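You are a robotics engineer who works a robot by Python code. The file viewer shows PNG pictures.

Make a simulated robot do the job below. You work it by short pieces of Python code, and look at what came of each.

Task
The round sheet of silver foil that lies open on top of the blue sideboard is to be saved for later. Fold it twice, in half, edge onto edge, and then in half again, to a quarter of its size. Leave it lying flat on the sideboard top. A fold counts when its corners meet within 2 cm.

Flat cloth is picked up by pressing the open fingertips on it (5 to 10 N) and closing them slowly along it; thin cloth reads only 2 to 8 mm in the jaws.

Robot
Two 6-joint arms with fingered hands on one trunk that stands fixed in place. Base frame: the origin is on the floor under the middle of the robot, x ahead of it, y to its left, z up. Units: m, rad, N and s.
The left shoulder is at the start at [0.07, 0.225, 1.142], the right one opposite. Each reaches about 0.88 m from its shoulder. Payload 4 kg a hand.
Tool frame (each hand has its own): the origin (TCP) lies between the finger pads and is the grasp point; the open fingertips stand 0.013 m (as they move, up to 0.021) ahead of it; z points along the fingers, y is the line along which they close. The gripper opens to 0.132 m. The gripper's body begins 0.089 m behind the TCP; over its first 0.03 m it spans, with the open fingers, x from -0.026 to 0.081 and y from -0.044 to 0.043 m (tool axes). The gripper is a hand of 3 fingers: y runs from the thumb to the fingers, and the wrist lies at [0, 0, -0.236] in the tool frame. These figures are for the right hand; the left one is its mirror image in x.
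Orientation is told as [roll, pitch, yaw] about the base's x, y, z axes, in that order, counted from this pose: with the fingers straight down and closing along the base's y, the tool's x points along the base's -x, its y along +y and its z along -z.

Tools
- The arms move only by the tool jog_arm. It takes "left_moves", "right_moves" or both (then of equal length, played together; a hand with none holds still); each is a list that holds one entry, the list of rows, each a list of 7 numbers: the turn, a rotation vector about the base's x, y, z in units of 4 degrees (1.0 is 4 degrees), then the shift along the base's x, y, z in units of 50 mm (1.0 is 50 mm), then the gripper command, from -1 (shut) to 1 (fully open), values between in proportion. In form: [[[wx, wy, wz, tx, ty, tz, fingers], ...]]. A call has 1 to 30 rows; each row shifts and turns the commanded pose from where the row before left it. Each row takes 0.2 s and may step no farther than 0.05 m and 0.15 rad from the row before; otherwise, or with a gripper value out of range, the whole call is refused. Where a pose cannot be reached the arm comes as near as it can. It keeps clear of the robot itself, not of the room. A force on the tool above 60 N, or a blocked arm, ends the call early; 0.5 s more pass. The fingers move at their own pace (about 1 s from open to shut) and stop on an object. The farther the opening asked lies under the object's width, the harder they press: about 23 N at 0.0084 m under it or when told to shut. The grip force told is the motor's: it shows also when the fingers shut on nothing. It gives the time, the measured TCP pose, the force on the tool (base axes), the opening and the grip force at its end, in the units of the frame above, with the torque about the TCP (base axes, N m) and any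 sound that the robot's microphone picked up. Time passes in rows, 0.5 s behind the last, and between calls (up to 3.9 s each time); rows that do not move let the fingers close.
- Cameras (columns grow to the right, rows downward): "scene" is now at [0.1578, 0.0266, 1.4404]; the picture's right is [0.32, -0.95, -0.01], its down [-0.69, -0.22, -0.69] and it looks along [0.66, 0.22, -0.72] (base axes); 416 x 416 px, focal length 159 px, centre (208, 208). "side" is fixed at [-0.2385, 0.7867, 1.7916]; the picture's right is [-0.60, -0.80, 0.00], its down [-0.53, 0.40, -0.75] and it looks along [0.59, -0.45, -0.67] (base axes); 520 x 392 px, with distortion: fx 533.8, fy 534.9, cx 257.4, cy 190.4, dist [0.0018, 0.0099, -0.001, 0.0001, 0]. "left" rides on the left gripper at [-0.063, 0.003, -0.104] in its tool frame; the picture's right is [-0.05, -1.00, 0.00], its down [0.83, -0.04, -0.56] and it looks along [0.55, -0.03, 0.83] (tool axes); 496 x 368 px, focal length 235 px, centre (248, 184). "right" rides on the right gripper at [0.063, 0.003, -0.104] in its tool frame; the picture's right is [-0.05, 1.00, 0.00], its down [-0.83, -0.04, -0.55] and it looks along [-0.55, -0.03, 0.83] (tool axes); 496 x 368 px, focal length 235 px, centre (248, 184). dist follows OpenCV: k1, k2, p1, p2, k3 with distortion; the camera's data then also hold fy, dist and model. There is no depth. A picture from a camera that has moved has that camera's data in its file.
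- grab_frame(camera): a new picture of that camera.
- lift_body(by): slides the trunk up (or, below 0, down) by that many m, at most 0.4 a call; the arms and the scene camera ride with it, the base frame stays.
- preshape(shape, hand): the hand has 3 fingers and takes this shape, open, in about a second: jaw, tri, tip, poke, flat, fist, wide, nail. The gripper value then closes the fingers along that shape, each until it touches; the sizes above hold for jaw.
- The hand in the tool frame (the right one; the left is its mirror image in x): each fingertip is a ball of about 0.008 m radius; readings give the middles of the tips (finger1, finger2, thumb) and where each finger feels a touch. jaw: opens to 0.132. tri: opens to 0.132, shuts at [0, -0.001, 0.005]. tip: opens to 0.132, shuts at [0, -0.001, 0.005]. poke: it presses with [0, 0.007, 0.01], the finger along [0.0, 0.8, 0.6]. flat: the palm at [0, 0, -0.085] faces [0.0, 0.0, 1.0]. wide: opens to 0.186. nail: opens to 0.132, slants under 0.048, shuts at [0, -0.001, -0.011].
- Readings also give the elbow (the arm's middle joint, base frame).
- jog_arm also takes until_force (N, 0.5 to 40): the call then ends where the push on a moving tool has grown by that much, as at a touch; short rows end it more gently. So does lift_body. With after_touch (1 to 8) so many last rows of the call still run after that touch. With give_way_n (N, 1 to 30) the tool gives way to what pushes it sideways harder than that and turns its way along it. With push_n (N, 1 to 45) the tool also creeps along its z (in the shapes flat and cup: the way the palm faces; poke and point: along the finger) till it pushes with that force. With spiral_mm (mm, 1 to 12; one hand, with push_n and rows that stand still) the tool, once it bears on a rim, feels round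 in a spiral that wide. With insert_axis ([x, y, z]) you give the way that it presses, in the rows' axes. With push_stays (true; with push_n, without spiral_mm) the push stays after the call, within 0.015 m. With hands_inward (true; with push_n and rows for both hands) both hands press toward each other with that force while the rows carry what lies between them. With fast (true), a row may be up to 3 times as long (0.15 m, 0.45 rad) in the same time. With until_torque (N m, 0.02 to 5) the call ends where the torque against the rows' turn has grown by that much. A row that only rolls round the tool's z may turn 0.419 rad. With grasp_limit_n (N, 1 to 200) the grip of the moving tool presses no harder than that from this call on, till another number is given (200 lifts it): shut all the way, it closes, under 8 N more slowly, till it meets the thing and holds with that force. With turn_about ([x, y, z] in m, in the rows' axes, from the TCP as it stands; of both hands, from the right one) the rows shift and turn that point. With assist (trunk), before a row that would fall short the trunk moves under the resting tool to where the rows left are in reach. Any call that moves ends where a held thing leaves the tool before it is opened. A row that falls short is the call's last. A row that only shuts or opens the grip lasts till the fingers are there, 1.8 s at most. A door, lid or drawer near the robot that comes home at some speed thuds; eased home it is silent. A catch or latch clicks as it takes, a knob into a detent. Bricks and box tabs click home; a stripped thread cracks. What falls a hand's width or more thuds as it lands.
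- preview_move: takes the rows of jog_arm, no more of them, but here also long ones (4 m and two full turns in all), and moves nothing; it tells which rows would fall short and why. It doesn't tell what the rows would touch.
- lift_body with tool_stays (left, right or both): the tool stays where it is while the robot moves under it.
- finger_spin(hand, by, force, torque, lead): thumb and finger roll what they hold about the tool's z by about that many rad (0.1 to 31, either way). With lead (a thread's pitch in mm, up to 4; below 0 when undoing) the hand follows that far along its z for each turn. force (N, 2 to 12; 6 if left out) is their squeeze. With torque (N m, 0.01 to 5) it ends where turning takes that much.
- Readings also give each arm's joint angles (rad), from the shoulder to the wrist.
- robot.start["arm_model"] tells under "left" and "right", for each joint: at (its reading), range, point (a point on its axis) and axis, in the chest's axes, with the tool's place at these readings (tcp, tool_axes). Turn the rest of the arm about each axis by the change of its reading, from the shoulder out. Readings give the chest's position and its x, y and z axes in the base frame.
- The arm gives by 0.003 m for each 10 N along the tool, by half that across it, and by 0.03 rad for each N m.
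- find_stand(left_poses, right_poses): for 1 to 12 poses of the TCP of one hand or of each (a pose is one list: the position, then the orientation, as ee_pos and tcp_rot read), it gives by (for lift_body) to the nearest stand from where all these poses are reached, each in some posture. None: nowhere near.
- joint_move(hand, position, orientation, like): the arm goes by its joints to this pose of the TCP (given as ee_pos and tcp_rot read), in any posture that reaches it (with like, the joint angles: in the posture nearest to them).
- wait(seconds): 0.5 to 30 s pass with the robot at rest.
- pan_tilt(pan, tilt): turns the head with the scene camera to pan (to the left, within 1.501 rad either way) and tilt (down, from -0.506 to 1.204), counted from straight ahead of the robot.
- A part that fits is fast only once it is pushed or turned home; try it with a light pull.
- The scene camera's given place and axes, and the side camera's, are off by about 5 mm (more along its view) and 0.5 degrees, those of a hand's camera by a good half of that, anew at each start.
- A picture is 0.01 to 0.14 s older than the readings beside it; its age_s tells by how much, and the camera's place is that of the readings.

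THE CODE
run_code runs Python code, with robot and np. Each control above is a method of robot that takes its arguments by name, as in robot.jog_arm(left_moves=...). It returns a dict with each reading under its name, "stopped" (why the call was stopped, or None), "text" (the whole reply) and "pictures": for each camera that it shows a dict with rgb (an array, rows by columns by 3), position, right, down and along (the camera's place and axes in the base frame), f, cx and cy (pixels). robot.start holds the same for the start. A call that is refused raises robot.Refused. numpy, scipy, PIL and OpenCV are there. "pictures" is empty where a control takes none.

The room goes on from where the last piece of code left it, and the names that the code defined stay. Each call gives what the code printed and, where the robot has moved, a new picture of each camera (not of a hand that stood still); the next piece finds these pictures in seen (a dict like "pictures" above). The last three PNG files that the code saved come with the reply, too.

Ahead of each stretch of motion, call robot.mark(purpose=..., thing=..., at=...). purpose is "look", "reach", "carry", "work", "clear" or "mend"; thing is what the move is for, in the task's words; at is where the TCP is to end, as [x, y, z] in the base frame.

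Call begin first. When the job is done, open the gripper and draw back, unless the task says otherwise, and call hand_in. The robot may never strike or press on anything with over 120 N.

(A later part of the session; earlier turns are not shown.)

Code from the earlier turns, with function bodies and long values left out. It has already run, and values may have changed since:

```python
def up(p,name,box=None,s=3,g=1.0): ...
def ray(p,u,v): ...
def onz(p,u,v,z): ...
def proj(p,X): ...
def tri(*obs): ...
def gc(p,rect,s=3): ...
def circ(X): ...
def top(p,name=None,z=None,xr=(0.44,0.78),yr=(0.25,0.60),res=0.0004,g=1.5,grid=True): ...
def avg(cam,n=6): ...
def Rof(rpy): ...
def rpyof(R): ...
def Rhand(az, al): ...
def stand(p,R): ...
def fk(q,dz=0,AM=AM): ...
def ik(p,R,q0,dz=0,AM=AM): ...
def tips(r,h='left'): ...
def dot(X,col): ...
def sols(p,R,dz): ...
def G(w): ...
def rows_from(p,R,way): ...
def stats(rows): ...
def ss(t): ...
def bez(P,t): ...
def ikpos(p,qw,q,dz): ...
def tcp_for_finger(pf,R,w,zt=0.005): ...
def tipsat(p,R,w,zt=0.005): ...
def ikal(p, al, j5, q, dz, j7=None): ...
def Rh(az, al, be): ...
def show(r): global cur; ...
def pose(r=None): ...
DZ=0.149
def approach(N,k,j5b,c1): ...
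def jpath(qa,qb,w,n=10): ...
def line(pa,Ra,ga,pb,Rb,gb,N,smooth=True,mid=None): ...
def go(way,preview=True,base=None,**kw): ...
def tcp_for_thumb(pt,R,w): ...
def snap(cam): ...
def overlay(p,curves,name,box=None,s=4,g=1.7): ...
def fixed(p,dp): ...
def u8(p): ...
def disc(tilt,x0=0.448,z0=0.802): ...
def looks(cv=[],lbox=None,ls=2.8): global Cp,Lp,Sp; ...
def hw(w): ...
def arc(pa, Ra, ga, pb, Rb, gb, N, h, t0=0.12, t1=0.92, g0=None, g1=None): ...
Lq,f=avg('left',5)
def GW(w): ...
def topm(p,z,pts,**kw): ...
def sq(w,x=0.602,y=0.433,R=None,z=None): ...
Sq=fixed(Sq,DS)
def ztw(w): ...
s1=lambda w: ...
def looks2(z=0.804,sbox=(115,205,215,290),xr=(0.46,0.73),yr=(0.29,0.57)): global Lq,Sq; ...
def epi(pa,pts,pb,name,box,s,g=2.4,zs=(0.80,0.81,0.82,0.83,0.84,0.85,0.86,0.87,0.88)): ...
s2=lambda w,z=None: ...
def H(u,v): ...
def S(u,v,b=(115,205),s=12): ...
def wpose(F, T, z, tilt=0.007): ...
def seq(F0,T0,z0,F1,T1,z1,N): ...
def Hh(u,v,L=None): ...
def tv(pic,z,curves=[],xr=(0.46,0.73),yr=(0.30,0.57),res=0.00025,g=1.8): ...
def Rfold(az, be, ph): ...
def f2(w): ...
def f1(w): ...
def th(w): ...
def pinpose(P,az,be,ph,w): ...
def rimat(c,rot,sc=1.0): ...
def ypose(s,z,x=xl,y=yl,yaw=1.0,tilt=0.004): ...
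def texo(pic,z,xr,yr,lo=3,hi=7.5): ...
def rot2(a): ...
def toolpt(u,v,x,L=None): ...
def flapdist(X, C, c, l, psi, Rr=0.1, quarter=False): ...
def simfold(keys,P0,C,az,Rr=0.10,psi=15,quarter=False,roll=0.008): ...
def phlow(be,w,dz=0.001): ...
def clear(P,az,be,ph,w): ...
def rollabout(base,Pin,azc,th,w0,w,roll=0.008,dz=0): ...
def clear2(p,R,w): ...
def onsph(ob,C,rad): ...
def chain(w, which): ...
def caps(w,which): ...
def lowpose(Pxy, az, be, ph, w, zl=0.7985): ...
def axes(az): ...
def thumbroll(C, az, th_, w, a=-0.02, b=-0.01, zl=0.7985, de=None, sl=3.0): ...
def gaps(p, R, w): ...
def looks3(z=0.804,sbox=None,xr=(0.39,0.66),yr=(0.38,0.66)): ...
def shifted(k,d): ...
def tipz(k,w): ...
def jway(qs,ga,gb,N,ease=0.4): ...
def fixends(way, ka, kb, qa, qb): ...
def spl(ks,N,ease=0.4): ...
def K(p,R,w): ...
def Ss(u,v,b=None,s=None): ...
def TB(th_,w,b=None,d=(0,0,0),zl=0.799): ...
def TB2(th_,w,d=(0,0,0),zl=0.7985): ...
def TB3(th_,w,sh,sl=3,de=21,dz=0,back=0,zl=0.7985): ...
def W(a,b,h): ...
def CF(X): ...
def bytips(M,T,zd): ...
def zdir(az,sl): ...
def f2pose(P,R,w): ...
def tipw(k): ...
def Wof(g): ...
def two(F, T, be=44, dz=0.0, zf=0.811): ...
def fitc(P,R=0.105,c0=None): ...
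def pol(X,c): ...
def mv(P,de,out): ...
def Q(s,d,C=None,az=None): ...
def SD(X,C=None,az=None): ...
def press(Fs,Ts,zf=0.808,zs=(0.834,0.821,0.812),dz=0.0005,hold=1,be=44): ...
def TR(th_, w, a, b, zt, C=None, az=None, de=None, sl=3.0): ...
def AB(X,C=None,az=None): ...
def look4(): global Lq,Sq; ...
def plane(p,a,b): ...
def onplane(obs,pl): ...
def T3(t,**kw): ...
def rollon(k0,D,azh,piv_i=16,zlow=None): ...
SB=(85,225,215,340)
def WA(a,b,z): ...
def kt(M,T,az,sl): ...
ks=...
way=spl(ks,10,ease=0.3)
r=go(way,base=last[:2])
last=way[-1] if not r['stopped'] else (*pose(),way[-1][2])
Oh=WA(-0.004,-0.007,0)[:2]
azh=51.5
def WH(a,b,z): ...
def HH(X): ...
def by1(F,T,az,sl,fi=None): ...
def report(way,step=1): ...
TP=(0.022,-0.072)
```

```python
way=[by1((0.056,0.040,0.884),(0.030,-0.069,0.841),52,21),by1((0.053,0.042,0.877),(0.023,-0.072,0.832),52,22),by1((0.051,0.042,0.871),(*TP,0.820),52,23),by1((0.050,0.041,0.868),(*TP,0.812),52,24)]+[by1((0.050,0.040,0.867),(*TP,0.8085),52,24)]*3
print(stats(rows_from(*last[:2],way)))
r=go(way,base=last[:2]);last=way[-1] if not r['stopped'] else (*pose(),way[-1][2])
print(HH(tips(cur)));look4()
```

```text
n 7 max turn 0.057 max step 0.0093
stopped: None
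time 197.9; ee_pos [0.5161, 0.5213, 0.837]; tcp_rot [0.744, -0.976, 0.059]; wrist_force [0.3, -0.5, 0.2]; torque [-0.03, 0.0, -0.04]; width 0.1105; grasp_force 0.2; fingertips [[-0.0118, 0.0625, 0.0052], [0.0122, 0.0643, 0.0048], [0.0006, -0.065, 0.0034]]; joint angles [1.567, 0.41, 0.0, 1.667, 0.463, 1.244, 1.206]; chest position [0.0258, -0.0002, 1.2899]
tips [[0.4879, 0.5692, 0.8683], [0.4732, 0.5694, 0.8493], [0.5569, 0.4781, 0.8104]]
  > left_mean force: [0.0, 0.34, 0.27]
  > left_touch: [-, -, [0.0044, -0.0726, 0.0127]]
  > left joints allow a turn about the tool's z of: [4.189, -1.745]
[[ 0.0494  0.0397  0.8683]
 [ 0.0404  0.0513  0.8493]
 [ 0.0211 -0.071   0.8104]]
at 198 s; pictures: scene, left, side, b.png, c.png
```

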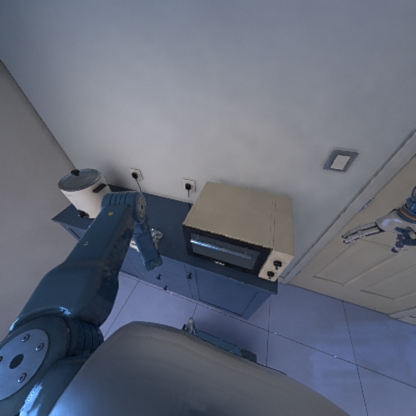

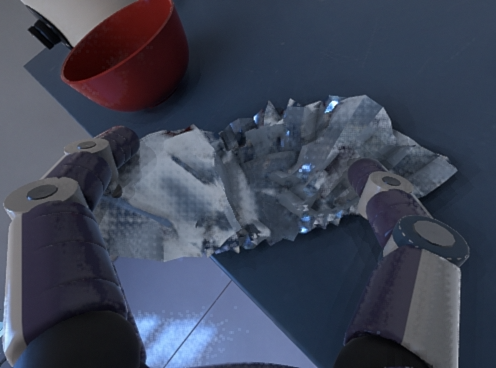

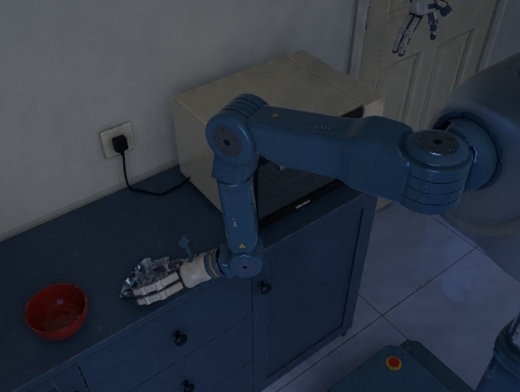

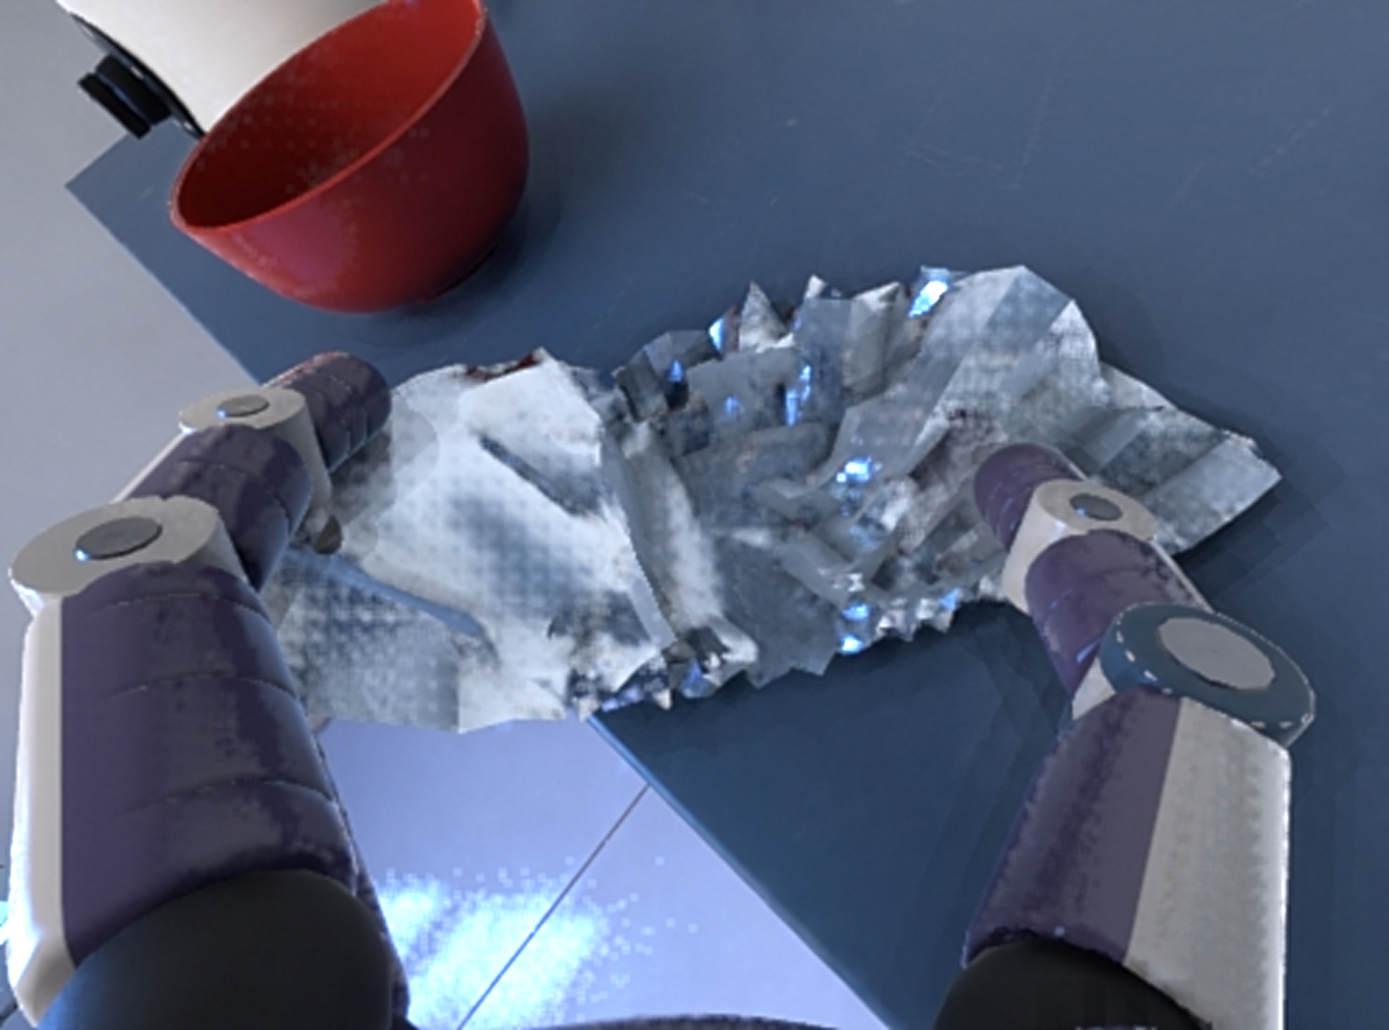

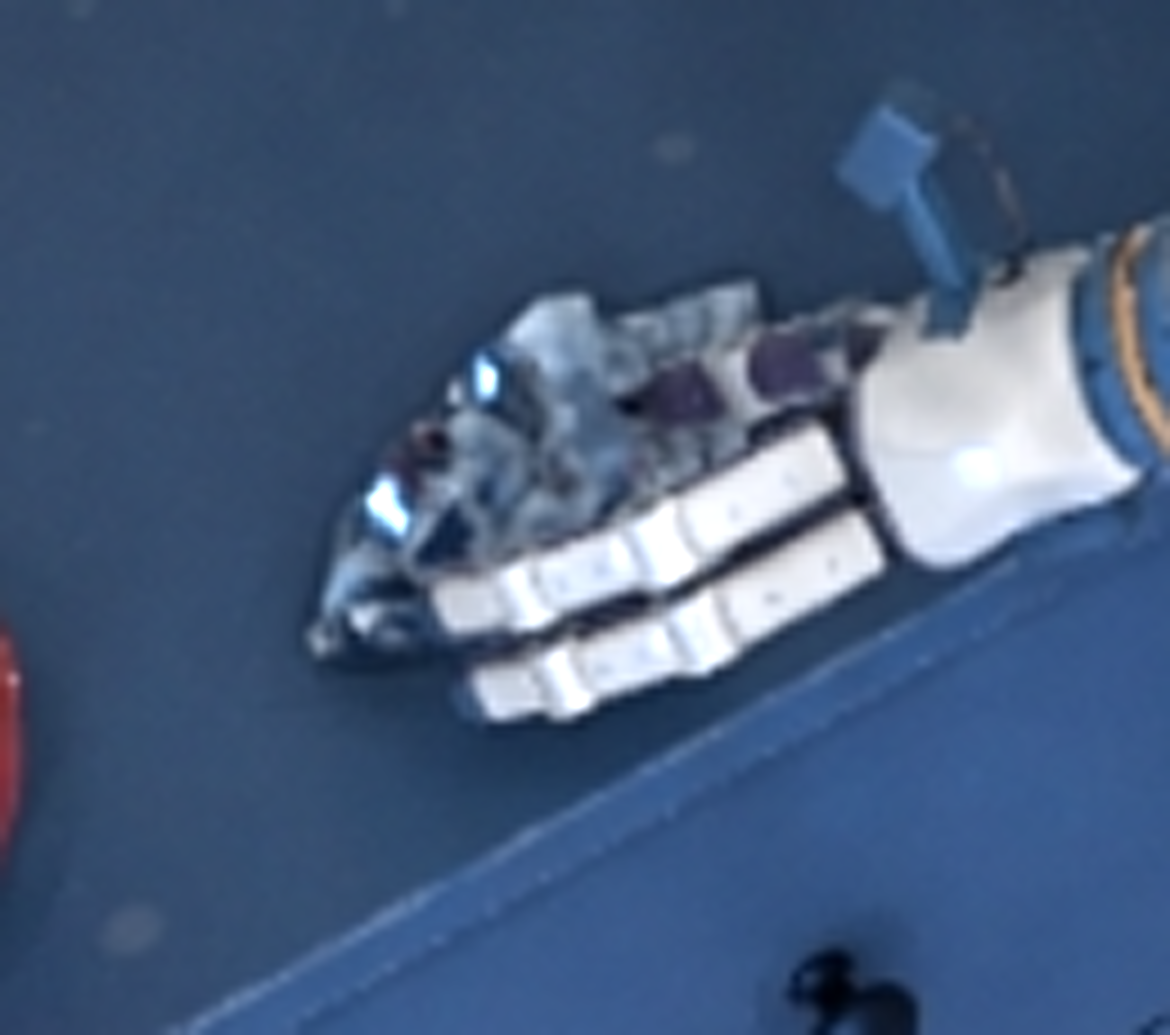

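```python
print('cam',HH(Lq['position']))
for nm,a,b in [('near',(1281,476),(755,283)),('228',(1025,266),(585,294)),('hl',(930,295),(487,378)),('163',(540,348),(385,620)),('163b',(540,348),(360,615)),('pk',(752,282),(432,425))]:
    X,e=tri(Hh(*a),Ss(*b));print(nm,np.round(e,4),HH(X))
for p in [(1281,476),(1180,552),(960,602),(910,638),(825,672),(760,686),(700,697)]: print(p,[HH(onz(*Hh(*p),z))[0,:2].tolist() for z in (0.805,0.812,0.82)])
for nm,p,zs in [('k3',(665,708),(0.808,0.815,0.822)),('k2',(585,716),(0.825,0.832,0.84)),('kink',(460,731),(0.84,0.85,0.86)),('e',(305,718),(0.85,0.86,0.87)),('rim',(392,385),(0.84,0.85,0.86)),('rim2',(265,590),(0.85,0.86,0.87)),('163',(540,348),(0.83,0.84,0.85))]:
    print(nm,[(HH(onz(*Hh(*p),z))[0].tolist(),((proj(Sq,onz(*Hh(*p),z))[0]-SB[:2]+.5)*9).round().tolist()) for z in zs])
p,R=pose()
for wh in ('f1','f2'): print(wh,HH(p+chain(0.11,wh)[:,:3]@R.T).tolist())
L8,_=avg('left',8);up(L8,'a.png',box=(50,105,270,280),s=6,g=2.2)
Sc,_=avg('scene',6);up(Sc,'d.png',box=(110,205,180,275),s=12,g=1.6)
```

```text
cam [[-0.0425 -0.0357  0.9336]]
near [0.0012 0.0012] [[ 0.0053 -0.1025  0.8224]]
228 [0.0007 0.0007] [[ 0.0439 -0.0781  0.8453]]
hl [0.0011 0.0011] [[ 0.0716 -0.0708  0.8193]]
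163 [0.0017 0.0017] [[0.0788 0.0184 0.8375]]
163b [0.0008 0.0008] [[0.0835 0.0185 0.8365]]
pk [0.0029 0.0029] [[ 0.0748 -0.0355  0.8406]]
(1281, 476) [[0.0116, -0.1119], [0.0086, -0.1078], [0.0052, -0.103]]
(1180, 552) [[0.0029, -0.0906], [0.0005, -0.0876], [-0.0024, -0.0842]]
(960, 602) [[0.005, -0.0523], [0.0024, -0.0514], [-0.0006, -0.0503]]
(910, 638) [[0.0007, -0.0411], [-0.0016, -0.0409], [-0.0043, -0.0405]]
(825, 672) [[-0.0014, -0.0236], [-0.0036, -0.0243], [-0.0062, -0.025]]
(760, 686) [[-0.0007, -0.0103], [-0.003, -0.0117], [-0.0056, -0.0133]]
(700, 697) [[0.0003, 0.0025], [-0.002, 0.0004], [-0.0047, -0.0019]]
k3 [([-0.001, 0.0093, 0.808], [725.0, 664.0]), ([-0.0033, 0.0068, 0.815], [732.0, 639.0]), ([-0.0056, 0.0043, 0.822], [740.0, 614.0])]
k2 [([-0.0042, 0.0188, 0.825], [724.0, 654.0]), ([-0.0066, 0.0153, 0.832], [733.0, 625.0]), ([-0.0095, 0.0113, 0.84], [743.0, 592.0])]
kink [([-0.0062, 0.0344, 0.84], [716.0, 669.0]), ([-0.0101, 0.0269, 0.85], [731.0, 618.0]), ([-0.014, 0.0194, 0.86], [747.0, 568.0])]
e [([-0.0005, 0.0576, 0.85], [672.0, 723.0]), ([-0.0056, 0.0464, 0.86], [695.0, 659.0]), ([-0.0106, 0.0353, 0.87], [719.0, 595.0])]
rim [([0.0865, 0.0587, 0.84], [313.0, 745.0]), ([0.0727, 0.0486, 0.85], [372.0, 686.0]), ([0.0589, 0.0385, 0.86], [432.0, 627.0])]
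rim2 [([0.0287, 0.0734, 0.85], [537.0, 776.0]), ([0.0201, 0.0603, 0.86], [577.0, 705.0]), ([0.0116, 0.0473, 0.87], [617.0, 634.0])]
163 [([0.0908, 0.0223, 0.83], [334.0, 646.0]), ([0.078, 0.0167, 0.84], [384.0, 603.0]), ([0.0651, 0.0111, 0.85], [435.0, 560.0])]
f1 [[0.0494, 0.04, 0.8688], [0.0287, 0.0411, 0.8787], [-0.0018, 0.038, 0.8909], [-0.0523, 0.0084, 0.8988]]
f2 [[0.0404, 0.05, 0.8489], [0.0197, 0.0512, 0.8588], [-0.0108, 0.0481, 0.871], [-0.0613, 0.0184, 0.8789]]
at 198 s; pictures: a.png, d.png
```

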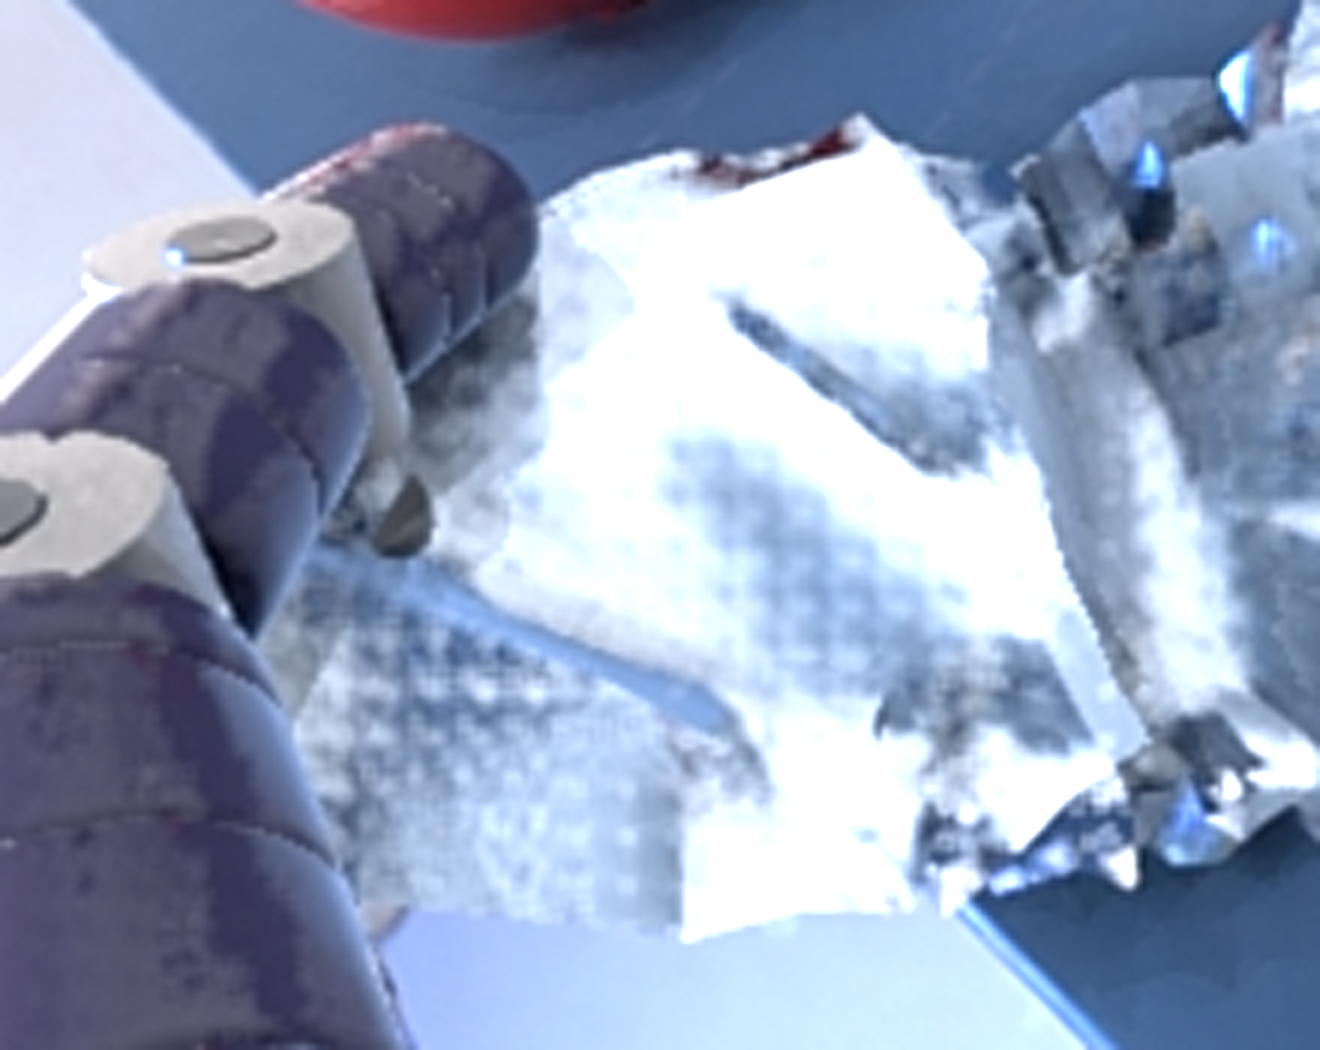

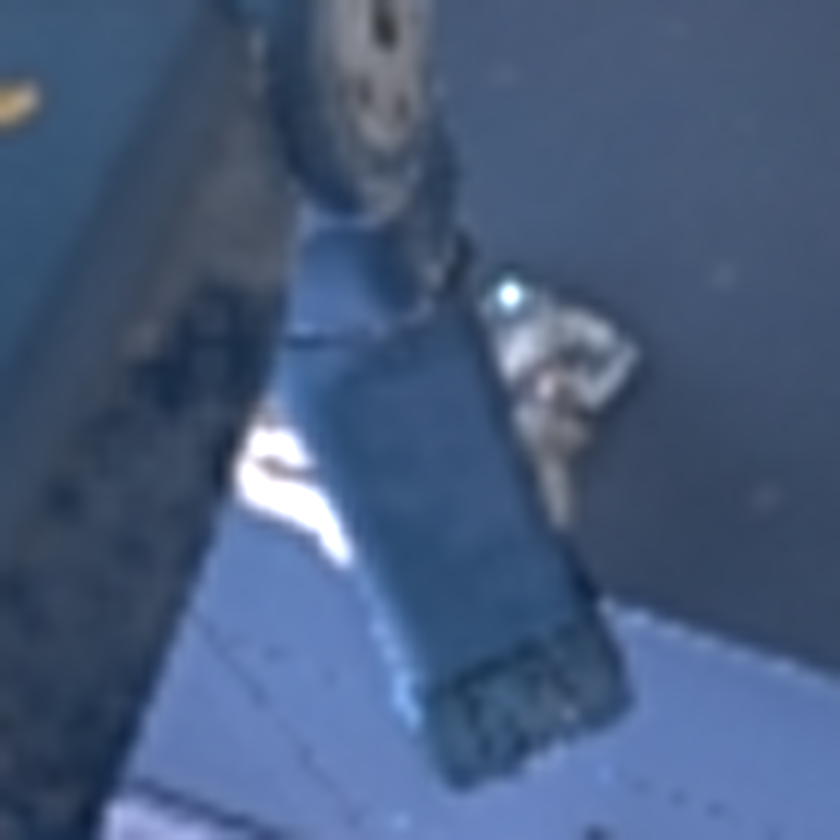

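```python
way=[by1((0.050,0.044,0.873),(*TP,0.8075),52,24),by1((0.050,0.051,0.881),(*TP,0.8075),52,23),by1((0.051,0.059,0.888),(*TP,0.8075),52,22),by1((0.051,0.068,0.893),(*TP,0.8075),52,21),by1((0.051,0.078,0.893),(*TP,0.8075),52,20)]
report(way);print(stats(rows_from(*last[:2],way)))
robot.mark(purpose='mend',thing='free the flap of the silver foil from between the fingers',at=[round(float(x),3) for x in way[-1][0]])
r=go(way,base=last[:2]);last=way[-1] if not r['stopped'] else (*pose(),way[-1][2])
print(HH(tips(cur)));look4()
```

```text
0.119 [[0.05, 0.044, 0.873], [0.041, 0.055, 0.853], [0.022, -0.072, 0.808]] kn [-0.027, -0.068, 0.832] palm [-0.046, -0.018, 0.886] cam [-0.043, -0.04, 0.931] [1.56 0.4  0.   1.67 0.49 1.26 1.17] 0.0 ([0.065, 0.046, 0.029, 0.033, 0.1, 0.067], 0.105)
0.129 [[0.05, 0.051, 0.881], [0.042, 0.062, 0.862], [0.022, -0.072, 0.808]] kn [-0.027, -0.066, 0.832] palm [-0.047, -0.016, 0.888] cam [-0.044, -0.039, 0.932] [1.56 0.4  0.   1.67 0.5  1.28 1.15] 0.0 ([0.073, 0.054, 0.029, 0.034, 0.1, 0.068], 0.106)
0.139 [[0.051, 0.059, 0.888], [0.043, 0.07, 0.868], [0.022, -0.072, 0.808]] kn [-0.023, -0.062, 0.832] palm [-0.046, -0.012, 0.889] cam [-0.044, -0.036, 0.933] [1.55 0.41 0.   1.67 0.49 1.3  1.14] 0.0 ([0.079, 0.061, 0.029, 0.035, 0.101, 0.069], 0.11)
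0.149 [[0.051, 0.068, 0.893], [0.043, 0.08, 0.873], [0.022, -0.072, 0.808]] kn [-0.018, -0.057, 0.832] palm [-0.043, -0.008, 0.889] cam [-0.042, -0.031, 0.933] [1.55 0.42 0.   1.66 0.48 1.32 1.14] 0.0 ([0.083, 0.065, 0.029, 0.034, 0.101, 0.069], 0.115)
0.158 [[0.051, 0.078, 0.893], [0.044, 0.089, 0.873], [0.022, -0.072, 0.808]] kn [-0.012, -0.053, 0.831] palm [-0.041, -0.002, 0.887] cam [-0.041, -0.024, 0.932] [1.53 0.43 0.   1.65 0.46 1.34 1.18] 0.0 ([0.083, 0.065, 0.028, 0.033, 0.101, 0.069], 0.122)
n 5 max turn 0.037 max step 0.0057
stopped: None
time 199.5; ee_pos [0.5063, 0.5389, 0.8464]; tcp_rot [0.901, -0.99, -0.071]; wrist_force [-0.4, -0.7, 1.6]; torque [-0.08, -0.07, -0.03]; width 0.1629; grasp_force 0.1; fingertips [[-0.0116, 0.0877, -0.0021], [0.0118, 0.0871, -0.003], [0.0001, -0.088, -0.005]]; joint angles [1.539, 0.438, 0.0, 1.658, 0.45, 1.332, 1.178]; chest position [0.0257, -0.0001, 1.2899]
tips [[0.458, 0.5953, 0.8945], [0.445, 0.5951, 0.875], [0.557, 0.4766, 0.8102]]
  > left_touch: [-, -, [0.0048, -0.0957, 0.0021]]
  > left joints allow a turn about the tool's z of: [4.014, -1.745]
[[ 0.0512  0.0793  0.8945]
 [ 0.043   0.0894  0.875 ]
 [ 0.0199 -0.0721  0.8102]]
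at 199 s; pictures: scene, left, side, b.png, c.png
```

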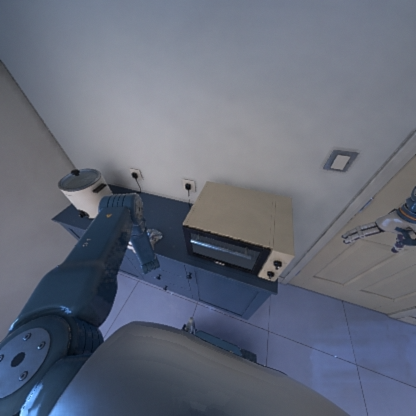

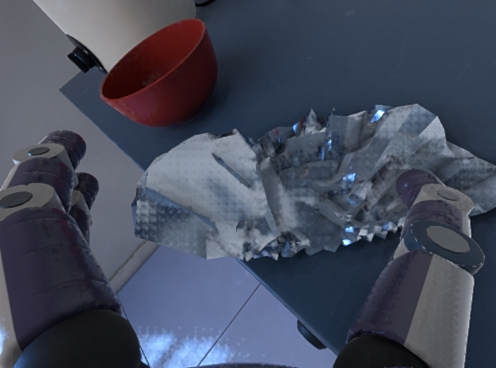

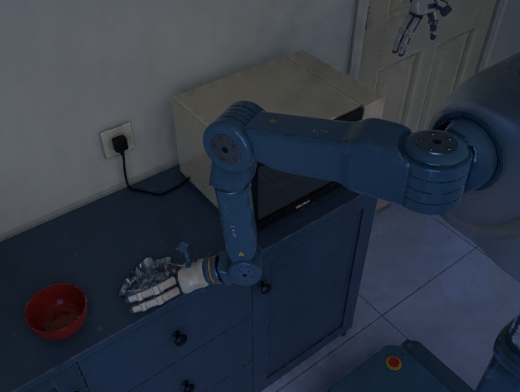

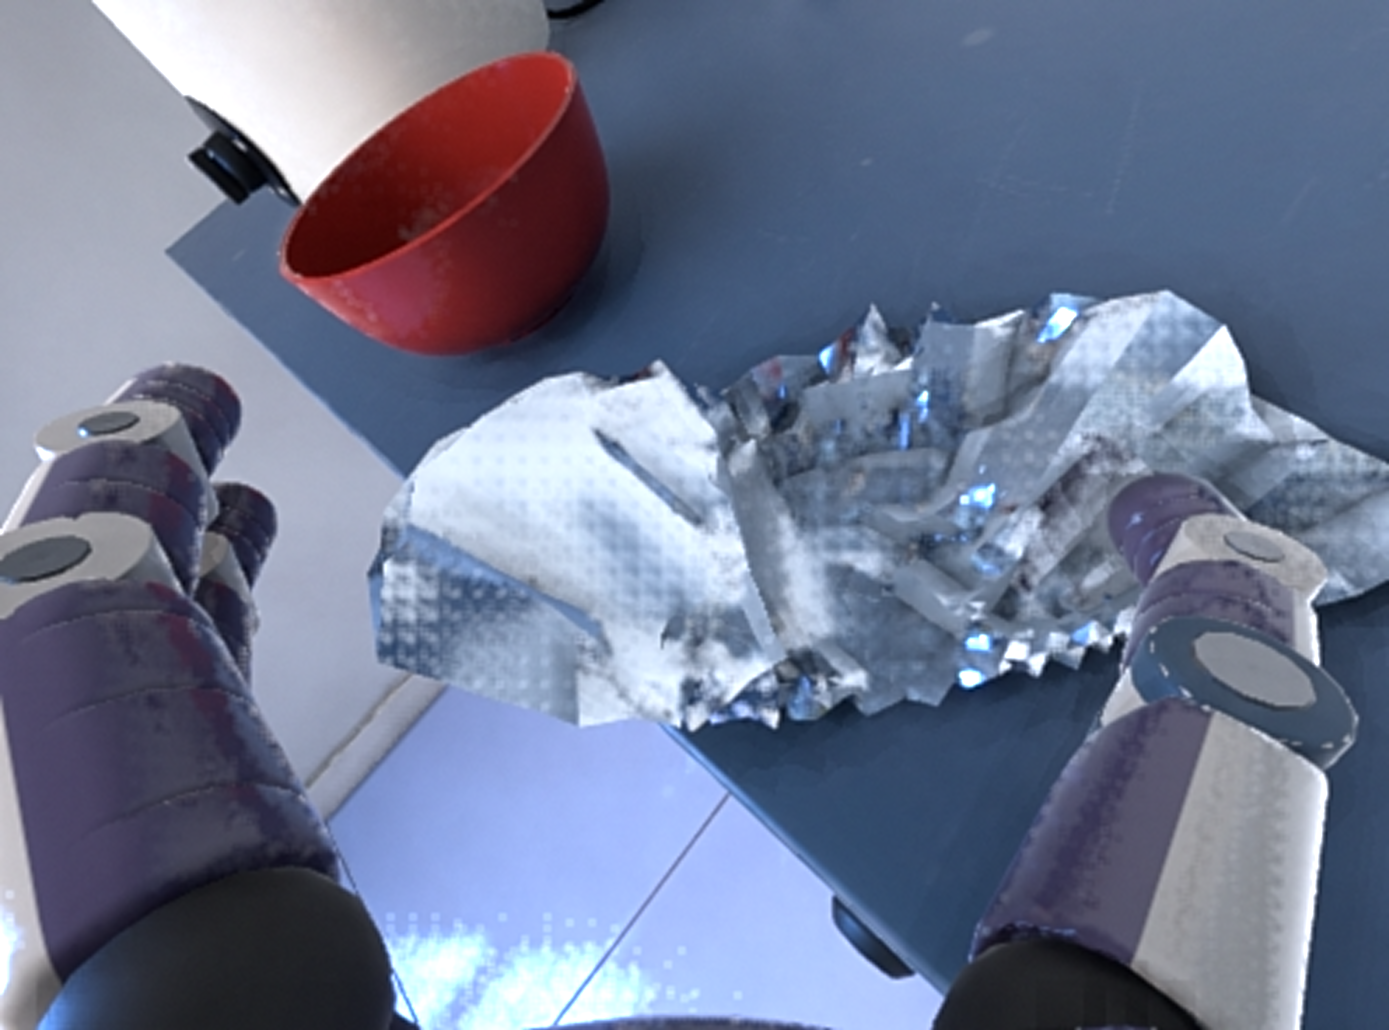

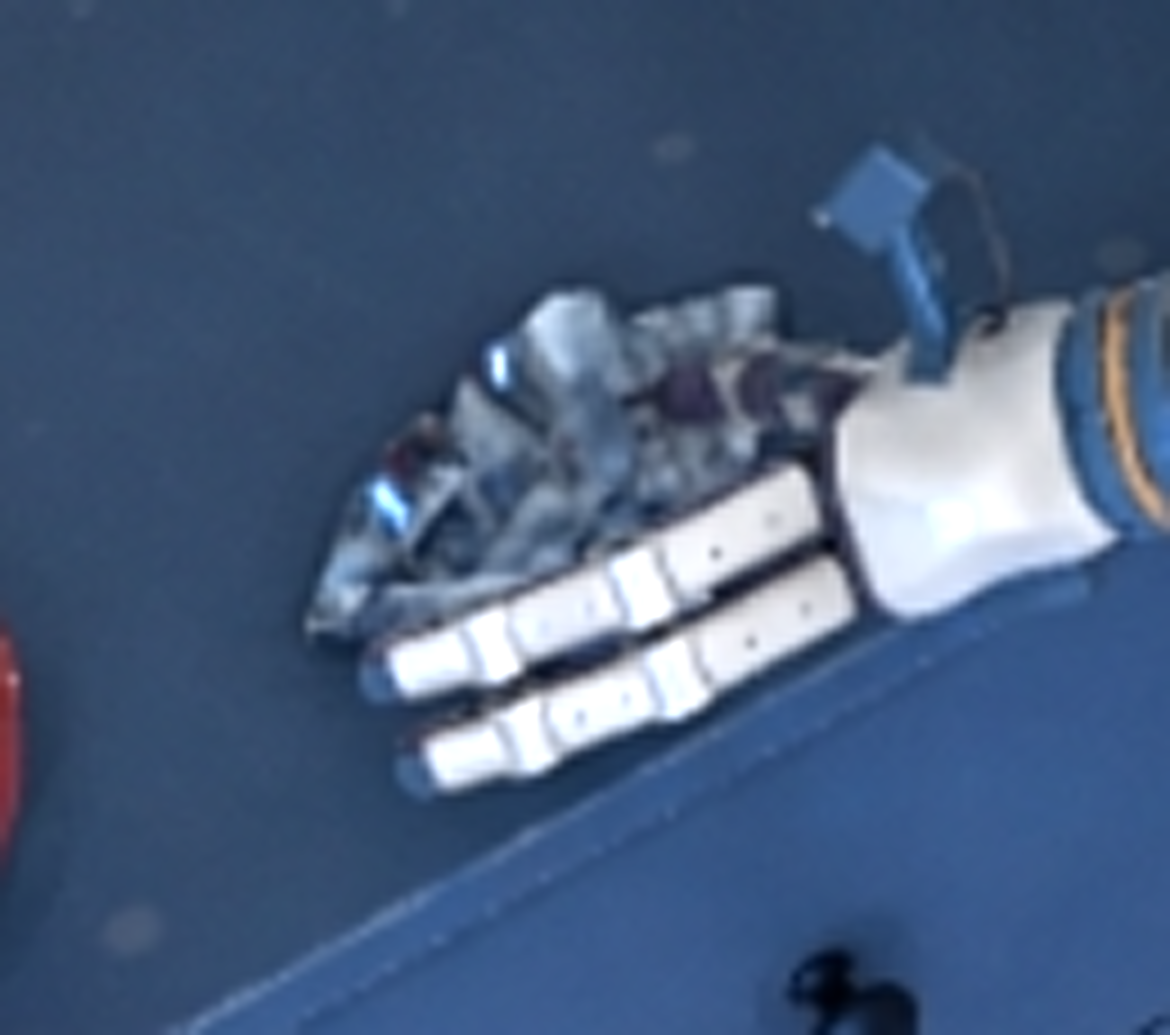

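```python
print('cam',HH(Lq['position']))
for nm,a,b in [('228',(1170,290),(598,290)),('hl',(1060,320),(498,365)),('163',(660,361),(375,595)),('rimC',(575,373),(440,590))]:
    X,e=tri(Hh(*a),Ss(*b));print(nm,np.round(e,4),HH(X))
for p in [(1388,585),(1320,605),(1110,648),(1035,675),(937,705),(868,715),(805,722)]: print(p,[HH(onz(*Hh(*p),z))[0,:2].tolist() for z in (0.805,0.812,0.82)])
print('near',[HH(onz(*Ss(775,287),z))[0].tolist() for z in (0.815,0.822,0.83)])
for nm,p,zs in [('k3',(778,730),(0.808,0.815,0.822)),('k2',(690,730),(0.825,0.832,0.84)),('kink',(580,726),(0.84,0.85,0.86)),('far',(378,660),(0.87,0.88,0.89)),('rimA',(368,572),(0.87,0.88,0.89)),('rimB',(410,480),(0.86,0.87,0.88)),('rimC',(520,392),(0.85,0.86,0.87))]:
    print(nm,[(HH(onz(*Hh(*p),z))[0].tolist()) for z in zs])
print([HH(onz(*Ss(310,628),z))[0].tolist() for z in (0.81,0.82)])
```

```text
cam [[-0.0418 -0.0215  0.9363]]
228 [0.0008 0.0008] [[ 0.0402 -0.0776  0.8474]]
hl [0.0012 0.0012] [[ 0.0695 -0.0749  0.8195]]
163 [0.0015 0.0015] [[0.0821 0.0122 0.8391]]
rimC [0.003 0.003] [[0.0616 0.0241 0.8589]]
(1388, 585) [[0.0003, -0.0956], [-0.0019, -0.0916], [-0.0045, -0.0871]]
(1320, 605) [[-0.0001, -0.0856], [-0.0023, -0.0822], [-0.0048, -0.0783]]
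(1110, 648) [[0.0019, -0.0537], [-0.0004, -0.052], [-0.0031, -0.05]]
(1035, 675) [[0.0007, -0.0401], [-0.0016, -0.0391], [-0.0042, -0.038]]
(937, 705) [[-0.0001, -0.0218], [-0.0023, -0.0218], [-0.0049, -0.0218]]
(868, 715) [[0.0014, -0.0089], [-0.0009, -0.0095], [-0.0036, -0.0103]]
(805, 722) [[0.0032, 0.0036], [0.0008, 0.0023], [-0.0019, 0.0008]]
near [[0.0025, -0.1088, 0.815], [0.0009, -0.1027, 0.822], [-0.001, -0.0958, 0.83]]
k3 [[0.002, 0.0088, 0.808], [-0.0004, 0.0071, 0.815], [-0.0028, 0.0055, 0.822]]
k2 [[0.0003, 0.0209, 0.825], [-0.0023, 0.0182, 0.832], [-0.0054, 0.0152, 0.84]]
kink [[0.0004, 0.035, 0.84], [-0.004, 0.0291, 0.85], [-0.0084, 0.0233, 0.86]]
far [[0.0058, 0.051, 0.87], [-0.0014, 0.04, 0.88], [-0.0086, 0.0291, 0.89]]
rimA [[0.0233, 0.0567, 0.87], [0.0135, 0.0449, 0.88], [0.0037, 0.0331, 0.89]]
rimB [[0.0534, 0.0621, 0.86], [0.0409, 0.0512, 0.87], [0.0285, 0.0402, 0.88]]
rimC [[0.08, 0.0435, 0.85], [0.0659, 0.036, 0.86], [0.0518, 0.0285, 0.87]]
[[0.1045, 0.0021, 0.81], [0.1011, 0.0096, 0.82]]
at 199 s; pictures: none, as the robot has not moved
```

```python
rimF=np.array([[0.001,0.043,0.877],[0.016,0.048,0.877],[0.041,0.051,0.87],[0.064,0.036,0.858],[0.085,0.024,0.838],[0.103,0.005,0.812]])
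cloud=[]
for i in range(len(rimF)-1):
    for t in np.linspace(0,1,4):
        e=rimF[i]*(1-t)+rimF[i+1]*t;h=np.array([e[0],0.008,0.808])
        for u in np.linspace(0,1,10): cloud.append(WH(*(h*(1-u)+e*u)))
cloud=np.array(cloud)
def clr(k,cl=None):
    cl=cloud if cl is None else cl;w=Wof(k[2]);o=[]
    for wh in ('f1','f2','t'):
        F=caps(w,wh);X=k[0]+F[:,:3]@k[1].T;o.append((np.linalg.norm(X[:,None]-cl[None],axis=2)-F[:,3:]).min())
    return np.round(o,3).tolist()
def TH(t,w,a,b,zt,dl=16,**kw): return TR(t,w,0,0,zt,C=WH(a,b,0)[:2],az=azh+dl,**kw)
PA,PB=0.045,-0.021
ks=[last,by1((0.052,0.086,0.872),(0.022,-0.071,0.814),52,18),by1((0.054,0.082,0.848),(0.030,-0.056,0.832),52,12),TH(-2,0.072,0.042,-0.028,0.832,dl=12,sl=6),TH(2,0.058,PA,PB,0.822,dl=15,sl=4),TH(8,0.052,PA,PB,0.8085)]
way=spl(ks,14,ease=0.25)
for k in way: print(clr(k),end=' ');report([k])
print(stats(rows_from(*last[:2],way)))
```

```text
[0.011, 0.015, 0.055] 0.156 [[0.051, 0.081, 0.886], [0.044, 0.091, 0.866], [0.022, -0.072, 0.809]] kn [-0.013, -0.052, 0.831] palm [-0.042, 0.002, 0.885] cam [-0.041, -0.018, 0.931] [1.52 0.44 0.   1.65 0.42 1.34 1.24] 0.0 ([0.077, 0.059, 0.028, 0.032, 0.101, 0.068], 0.127)
[0.01, 0.019, 0.055] 0.154 [[0.051, 0.083, 0.879], [0.044, 0.092, 0.858], [0.022, -0.072, 0.811]] kn [-0.014, -0.051, 0.832] palm [-0.042, 0.006, 0.883] cam [-0.042, -0.012, 0.93] [1.51 0.46 0.   1.65 0.39 1.35 1.3 ] 0.0 ([0.07, 0.053, 0.029, 0.031, 0.102, 0.068], 0.133)
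[0.012, 0.024, 0.054] 0.153 [[0.052, 0.086, 0.872], [0.045, 0.094, 0.85], [0.022, -0.071, 0.814]] kn [-0.016, -0.05, 0.834] palm [-0.042, 0.01, 0.88] cam [-0.042, -0.004, 0.929] [1.5  0.47 0.   1.65 0.35 1.37 1.37] 0.0 ([0.063, 0.046, 0.03, 0.031, 0.102, 0.069], 0.141)
[0.015, 0.029, 0.054] 0.146 [[0.054, 0.086, 0.864], [0.047, 0.092, 0.842], [0.023, -0.068, 0.818]] kn [-0.019, -0.048, 0.837] palm [-0.043, 0.015, 0.878] cam [-0.043, 0.004, 0.928] [1.48 0.49 0.   1.64 0.29 1.39 1.44] 0.0 ([0.057, 0.039, 0.032, 0.031, 0.103, 0.07], 0.15)
[0.02, 0.034, 0.053] 0.139 [[0.057, 0.085, 0.858], [0.05, 0.09, 0.835], [0.025, -0.064, 0.822]] kn [-0.021, -0.045, 0.84] palm [-0.043, 0.021, 0.876] cam [-0.044, 0.013, 0.926] [1.46 0.5  0.   1.64 0.24 1.42 1.51] 0.0 ([0.051, 0.032, 0.034, 0.032, 0.104, 0.072], 0.159)
[0.025, 0.038, 0.052] 0.132 [[0.057, 0.083, 0.853], [0.051, 0.087, 0.83], [0.027, -0.06, 0.827]] kn [-0.022, -0.044, 0.842] palm [-0.044, 0.025, 0.874] cam [-0.046, 0.02, 0.924] [1.44 0.51 0.   1.62 0.22 1.46 1.59] 0.0 ([0.046, 0.026, 0.036, 0.031, 0.104, 0.071], 0.164)
[0.028, 0.041, 0.052] 0.125 [[0.055, 0.082, 0.848], [0.049, 0.084, 0.825], [0.03, -0.057, 0.831]] kn [-0.022, -0.042, 0.844] palm [-0.046, 0.026, 0.871] cam [-0.049, 0.025, 0.921] [1.4  0.48 0.   1.59 0.25 1.49 1.66] 0.0 ([0.042, 0.023, 0.037, 0.029, 0.103, 0.068], 0.163)
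[0.028, 0.042, 0.051] 0.11 [[0.049, 0.077, 0.845], [0.044, 0.077, 0.821], [0.034, -0.049, 0.835]] kn [-0.02, -0.04, 0.845] palm [-0.049, 0.024, 0.866] cam [-0.054, 0.025, 0.916] [1.37 0.43 0.   1.55 0.36 1.52 1.74] 0.0 ([0.039, 0.019, 0.036, 0.026, 0.101, 0.06], 0.154)
[0.025, 0.038, 0.046] 0.094 [[0.043, 0.071, 0.842], [0.04, 0.07, 0.818], [0.038, -0.04, 0.836]] kn [-0.017, -0.039, 0.844] palm [-0.051, 0.02, 0.861] cam [-0.059, 0.022, 0.911] [1.33 0.38 0.   1.49 0.48 1.53 1.78] 0.0 ([0.036, 0.014, 0.034, 0.022, 0.098, 0.05], 0.141)
[0.021, 0.033, 0.038] 0.079 [[0.042, 0.065, 0.84], [0.039, 0.063, 0.816], [0.041, -0.032, 0.834]] kn [-0.013, -0.039, 0.84] palm [-0.051, 0.017, 0.856] cam [-0.061, 0.02, 0.905] [1.3  0.35 0.   1.44 0.55 1.53 1.79] 0.0 ([0.033, 0.01, 0.03, 0.017, 0.093, 0.042], 0.134)
[0.018, 0.03, 0.03] 0.067 [[0.046, 0.059, 0.838], [0.044, 0.058, 0.814], [0.043, -0.025, 0.829]] kn [-0.01, -0.036, 0.834] palm [-0.048, 0.019, 0.85] cam [-0.059, 0.021, 0.899] [1.26 0.35 0.   1.39 0.54 1.54 1.77] 0.0 ([0.03, 0.006, 0.024, 0.01, 0.086, 0.039], 0.139)
[0.016, 0.029, 0.023] 0.058 [[0.051, 0.054, 0.835], [0.049, 0.054, 0.811], [0.045, -0.021, 0.822]] kn [-0.007, -0.034, 0.826] palm [-0.045, 0.022, 0.845] cam [-0.056, 0.022, 0.894] [1.24 0.36 0.   1.37 0.48 1.55 1.73] 0.0 ([0.027, 0.003, 0.016, 0.002, 0.079, 0.039], 0.148)
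[0.015, 0.029, 0.02] 0.055 [[0.053, 0.05, 0.831], [0.051, 0.052, 0.808], [0.046, -0.021, 0.815]] kn [-0.007, -0.034, 0.818] palm [-0.044, 0.021, 0.84] cam [-0.054, 0.019, 0.889] [1.23 0.37 0.   1.35 0.47 1.53 1.68] 0.0 ([0.023, -0.0, 0.009, 0.0, 0.073, 0.038], 0.15)
[0.013, 0.029, 0.02] 0.052 [[0.053, 0.046, 0.828], [0.05, 0.049, 0.804], [0.045, -0.021, 0.808]] kn [-0.007, -0.035, 0.812] palm [-0.044, 0.019, 0.836] cam [-0.054, 0.014, 0.885] [1.22 0.36 0.   1.34 0.47 1.52 1.63] 0.0 ([0.02, -0.004, 0.003, 0.0, 0.067, 0.036], 0.149)
n 14 max turn 0.093 max step 0.0060
at 199 s; pictures: none, as the robot has not moved
```

```python
ks=[last,by1((0.052,0.086,0.872),(0.022,-0.071,0.814),52,20),by1((0.055,0.082,0.850),(0.030,-0.056,0.832),52,18),TH(3,0.078,0.042,-0.028,0.832,dl=11,sl=13),TH(10,0.064,PA,PB,0.822,dl=15,sl=12),TH(18,0.058,PA,PB,0.8078,dl=17,sl=11)]
way=spl(ks,13,ease=0.25)
for k in way: print(clr(k),end=' ');report([k])
print(stats(rows_from(*last[:2],way)))
print('roll')
def KR(t):
    u=np.clip((t-18)/80,0,1);return TH(t,0.058-0.02*min(u*1.6,1),PA,PB-0.004*u,0.8078+0.006*max(0,(t-55)/45),dl=17-14*u,sl=11-4*u)
report([KR(t) for t in (18,30,45,60,75,90,100,108)])
```

```text
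[0.011, 0.015, 0.055] 0.156 [[0.051, 0.081, 0.886], [0.044, 0.091, 0.865], [0.022, -0.072, 0.809]] kn [-0.013, -0.052, 0.832] palm [-0.041, 0.002, 0.885] cam [-0.04, -0.018, 0.932] [1.53 0.45 0.   1.65 0.43 1.33 1.23] 0.0 ([0.076, 0.059, 0.028, 0.033, 0.102, 0.069], 0.126)
[0.01, 0.019, 0.055] 0.154 [[0.051, 0.084, 0.878], [0.044, 0.092, 0.857], [0.022, -0.072, 0.811]] kn [-0.014, -0.052, 0.833] palm [-0.041, 0.005, 0.884] cam [-0.04, -0.012, 0.931] [1.53 0.46 0.   1.66 0.39 1.33 1.3 ] 0.0 ([0.069, 0.052, 0.03, 0.033, 0.103, 0.07], 0.132)
[0.012, 0.024, 0.055] 0.151 [[0.053, 0.086, 0.87], [0.045, 0.093, 0.849], [0.022, -0.07, 0.815]] kn [-0.016, -0.05, 0.836] palm [-0.041, 0.01, 0.883] cam [-0.039, -0.004, 0.931] [1.52 0.48 0.   1.66 0.34 1.33 1.37] 0.0 ([0.062, 0.045, 0.032, 0.034, 0.104, 0.072], 0.14)
[0.016, 0.028, 0.055] 0.143 [[0.056, 0.085, 0.862], [0.048, 0.091, 0.84], [0.024, -0.066, 0.82]] kn [-0.019, -0.048, 0.841] palm [-0.041, 0.016, 0.882] cam [-0.038, 0.006, 0.932] [1.52 0.52 0.   1.67 0.26 1.34 1.44] 0.0 ([0.054, 0.037, 0.036, 0.036, 0.107, 0.075], 0.15)
[0.02, 0.033, 0.055] 0.134 [[0.058, 0.083, 0.855], [0.05, 0.088, 0.833], [0.026, -0.062, 0.826]] kn [-0.021, -0.045, 0.846] palm [-0.04, 0.021, 0.882] cam [-0.038, 0.015, 0.932] [1.52 0.54 0.   1.68 0.2  1.36 1.52] 0.0 ([0.048, 0.03, 0.041, 0.039, 0.11, 0.078], 0.159)
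[0.024, 0.036, 0.054] 0.126 [[0.056, 0.082, 0.851], [0.048, 0.085, 0.828], [0.029, -0.057, 0.831]] kn [-0.02, -0.043, 0.85] palm [-0.042, 0.024, 0.881] cam [-0.04, 0.021, 0.931] [1.5  0.53 0.   1.66 0.21 1.39 1.6 ] 0.0 ([0.044, 0.026, 0.043, 0.04, 0.112, 0.077], 0.161)
[0.026, 0.039, 0.052] 0.11 [[0.05, 0.078, 0.848], [0.042, 0.079, 0.825], [0.034, -0.048, 0.834]] kn [-0.018, -0.04, 0.851] palm [-0.045, 0.023, 0.877] cam [-0.045, 0.022, 0.928] [1.46 0.48 0.   1.64 0.31 1.42 1.67] 0.0 ([0.042, 0.023, 0.043, 0.037, 0.11, 0.071], 0.152)
[0.024, 0.038, 0.043] 0.094 [[0.044, 0.073, 0.846], [0.038, 0.073, 0.823], [0.039, -0.037, 0.835]] kn [-0.014, -0.038, 0.849] palm [-0.047, 0.019, 0.873] cam [-0.05, 0.019, 0.923] [1.43 0.42 0.   1.59 0.45 1.44 1.71] 0.0 ([0.04, 0.02, 0.041, 0.032, 0.107, 0.061], 0.139)
[0.02, 0.033, 0.034] 0.078 [[0.043, 0.067, 0.845], [0.038, 0.067, 0.822], [0.042, -0.028, 0.832]] kn [-0.011, -0.037, 0.844] palm [-0.047, 0.017, 0.869] cam [-0.05, 0.016, 0.919] [1.41 0.39 0.   1.55 0.52 1.43 1.69] 0.0 ([0.038, 0.016, 0.036, 0.027, 0.102, 0.054], 0.132)
[0.017, 0.031, 0.027] 0.069 [[0.048, 0.062, 0.844], [0.043, 0.064, 0.82], [0.044, -0.023, 0.826]] kn [-0.008, -0.035, 0.838] palm [-0.043, 0.019, 0.866] cam [-0.046, 0.015, 0.916] [1.4  0.41 0.   1.54 0.48 1.43 1.64] 0.0 ([0.036, 0.013, 0.03, 0.022, 0.097, 0.052], 0.137)
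[0.015, 0.03, 0.022] 0.063 [[0.053, 0.057, 0.841], [0.047, 0.06, 0.818], [0.045, -0.021, 0.82]] kn [-0.006, -0.033, 0.831] palm [-0.04, 0.019, 0.863] cam [-0.042, 0.013, 0.913] [1.4  0.42 0.   1.53 0.44 1.41 1.57] 0.0 ([0.034, 0.011, 0.024, 0.017, 0.092, 0.052], 0.142)
[0.014, 0.029, 0.02] 0.06 [[0.055, 0.053, 0.839], [0.048, 0.057, 0.816], [0.046, -0.021, 0.814]] kn [-0.006, -0.034, 0.825] palm [-0.038, 0.017, 0.86] cam [-0.04, 0.008, 0.909] [1.39 0.42 0.   1.52 0.44 1.39 1.52] 0.0 ([0.031, 0.008, 0.018, 0.012, 0.086, 0.049], 0.141)
[0.012, 0.028, 0.02] 0.058 [[0.055, 0.049, 0.836], [0.049, 0.055, 0.814], [0.045, -0.021, 0.808]] kn [-0.006, -0.035, 0.818] palm [-0.038, 0.014, 0.856] cam [-0.04, 0.003, 0.905] [1.39 0.41 0.   1.51 0.44 1.37 1.46] 0.0 ([0.028, 0.006, 0.012, 0.007, 0.081, 0.046], 0.138)
n 13 max turn 0.092 max step 0.0051
roll
0.058 [[0.055, 0.049, 0.836], [0.049, 0.055, 0.814], [0.045, -0.021, 0.808]] kn [-0.006, -0.035, 0.818] palm [-0.038, 0.014, 0.856] cam [-0.04, 0.003, 0.905] [1.39 0.41 0.   1.51 0.44 1.37 1.46] 0.0 ([0.028, 0.006, 0.012, 0.007, 0.081, 0.046], 0.138)
0.053 [[0.063, 0.036, 0.846], [0.056, 0.046, 0.826], [0.045, -0.022, 0.808]] kn [-0.006, -0.034, 0.818] palm [-0.032, 0.009, 0.866] cam [-0.032, -0.012, 0.912] [1.46 0.47 0.   1.57 0.35 1.32 1.23] 0.0 ([0.038, 0.018, 0.014, 0.014, 0.082, 0.055], 0.142)
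0.047 [[0.07, 0.017, 0.853], [0.064, 0.033, 0.837], [0.045, -0.022, 0.808]] kn [-0.007, -0.033, 0.818] palm [-0.025, -0.001, 0.876] cam [-0.026, -0.032, 0.916] [1.54 0.51 0.   1.62 0.29 1.22 0.93] 0.0 ([0.046, 0.029, 0.015, 0.023, 0.08, 0.065], 0.14)
0.041 [[0.074, -0.002, 0.856], [0.069, 0.018, 0.844], [0.045, -0.023, 0.808]] kn [-0.007, -0.031, 0.818] palm [-0.02, -0.014, 0.883] cam [-0.022, -0.054, 0.914] [1.62 0.53 0.   1.64 0.3  1.11 0.61] 0.0 ([0.048, 0.036, 0.017, 0.032, 0.075, 0.073], 0.128)
0.038 [[0.076, -0.019, 0.857], [0.072, 0.004, 0.851], [0.045, -0.024, 0.81]] kn [-0.008, -0.03, 0.819] palm [-0.017, -0.029, 0.887] cam [-0.022, -0.075, 0.908] [1.66 0.5  0.   1.64 0.41 1.03 0.28] 0.0 ([0.05, 0.044, 0.019, 0.042, 0.068, 0.079], 0.108)
0.038 [[0.076, -0.034, 0.858], [0.074, -0.01, 0.858], [0.045, -0.025, 0.812]] kn [-0.008, -0.029, 0.82] palm [-0.017, -0.044, 0.887] cam [-0.026, -0.093, 0.895] [ 1.67  0.44  0.    1.61  0.57  0.99 -0.05] 0.0 ([0.051, 0.051, 0.021, 0.05, 0.057, 0.081], 0.083)
0.038 [[0.076, -0.044, 0.857], [0.075, -0.02, 0.861], [0.045, -0.025, 0.814]] kn [-0.008, -0.028, 0.821] palm [-0.018, -0.054, 0.884] cam [-0.029, -0.104, 0.884] [ 1.66  0.39  0.    1.57  0.69  0.98 -0.27] 0.0 ([0.05, 0.054, 0.021, 0.045, 0.043, 0.079], 0.064)
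0.038 [[0.076, -0.05, 0.855], [0.076, -0.027, 0.862], [0.045, -0.025, 0.815]] kn [-0.008, -0.028, 0.822] palm [-0.018, -0.063, 0.881] cam [-0.03, -0.111, 0.874] [ 1.64  0.34  0.    1.52  0.81  0.98 -0.45] 0.0 ([0.047, 0.055, 0.022, 0.041, 0.031, 0.077], 0.047)
at 199 s; pictures: none, as the robot has not moved
```

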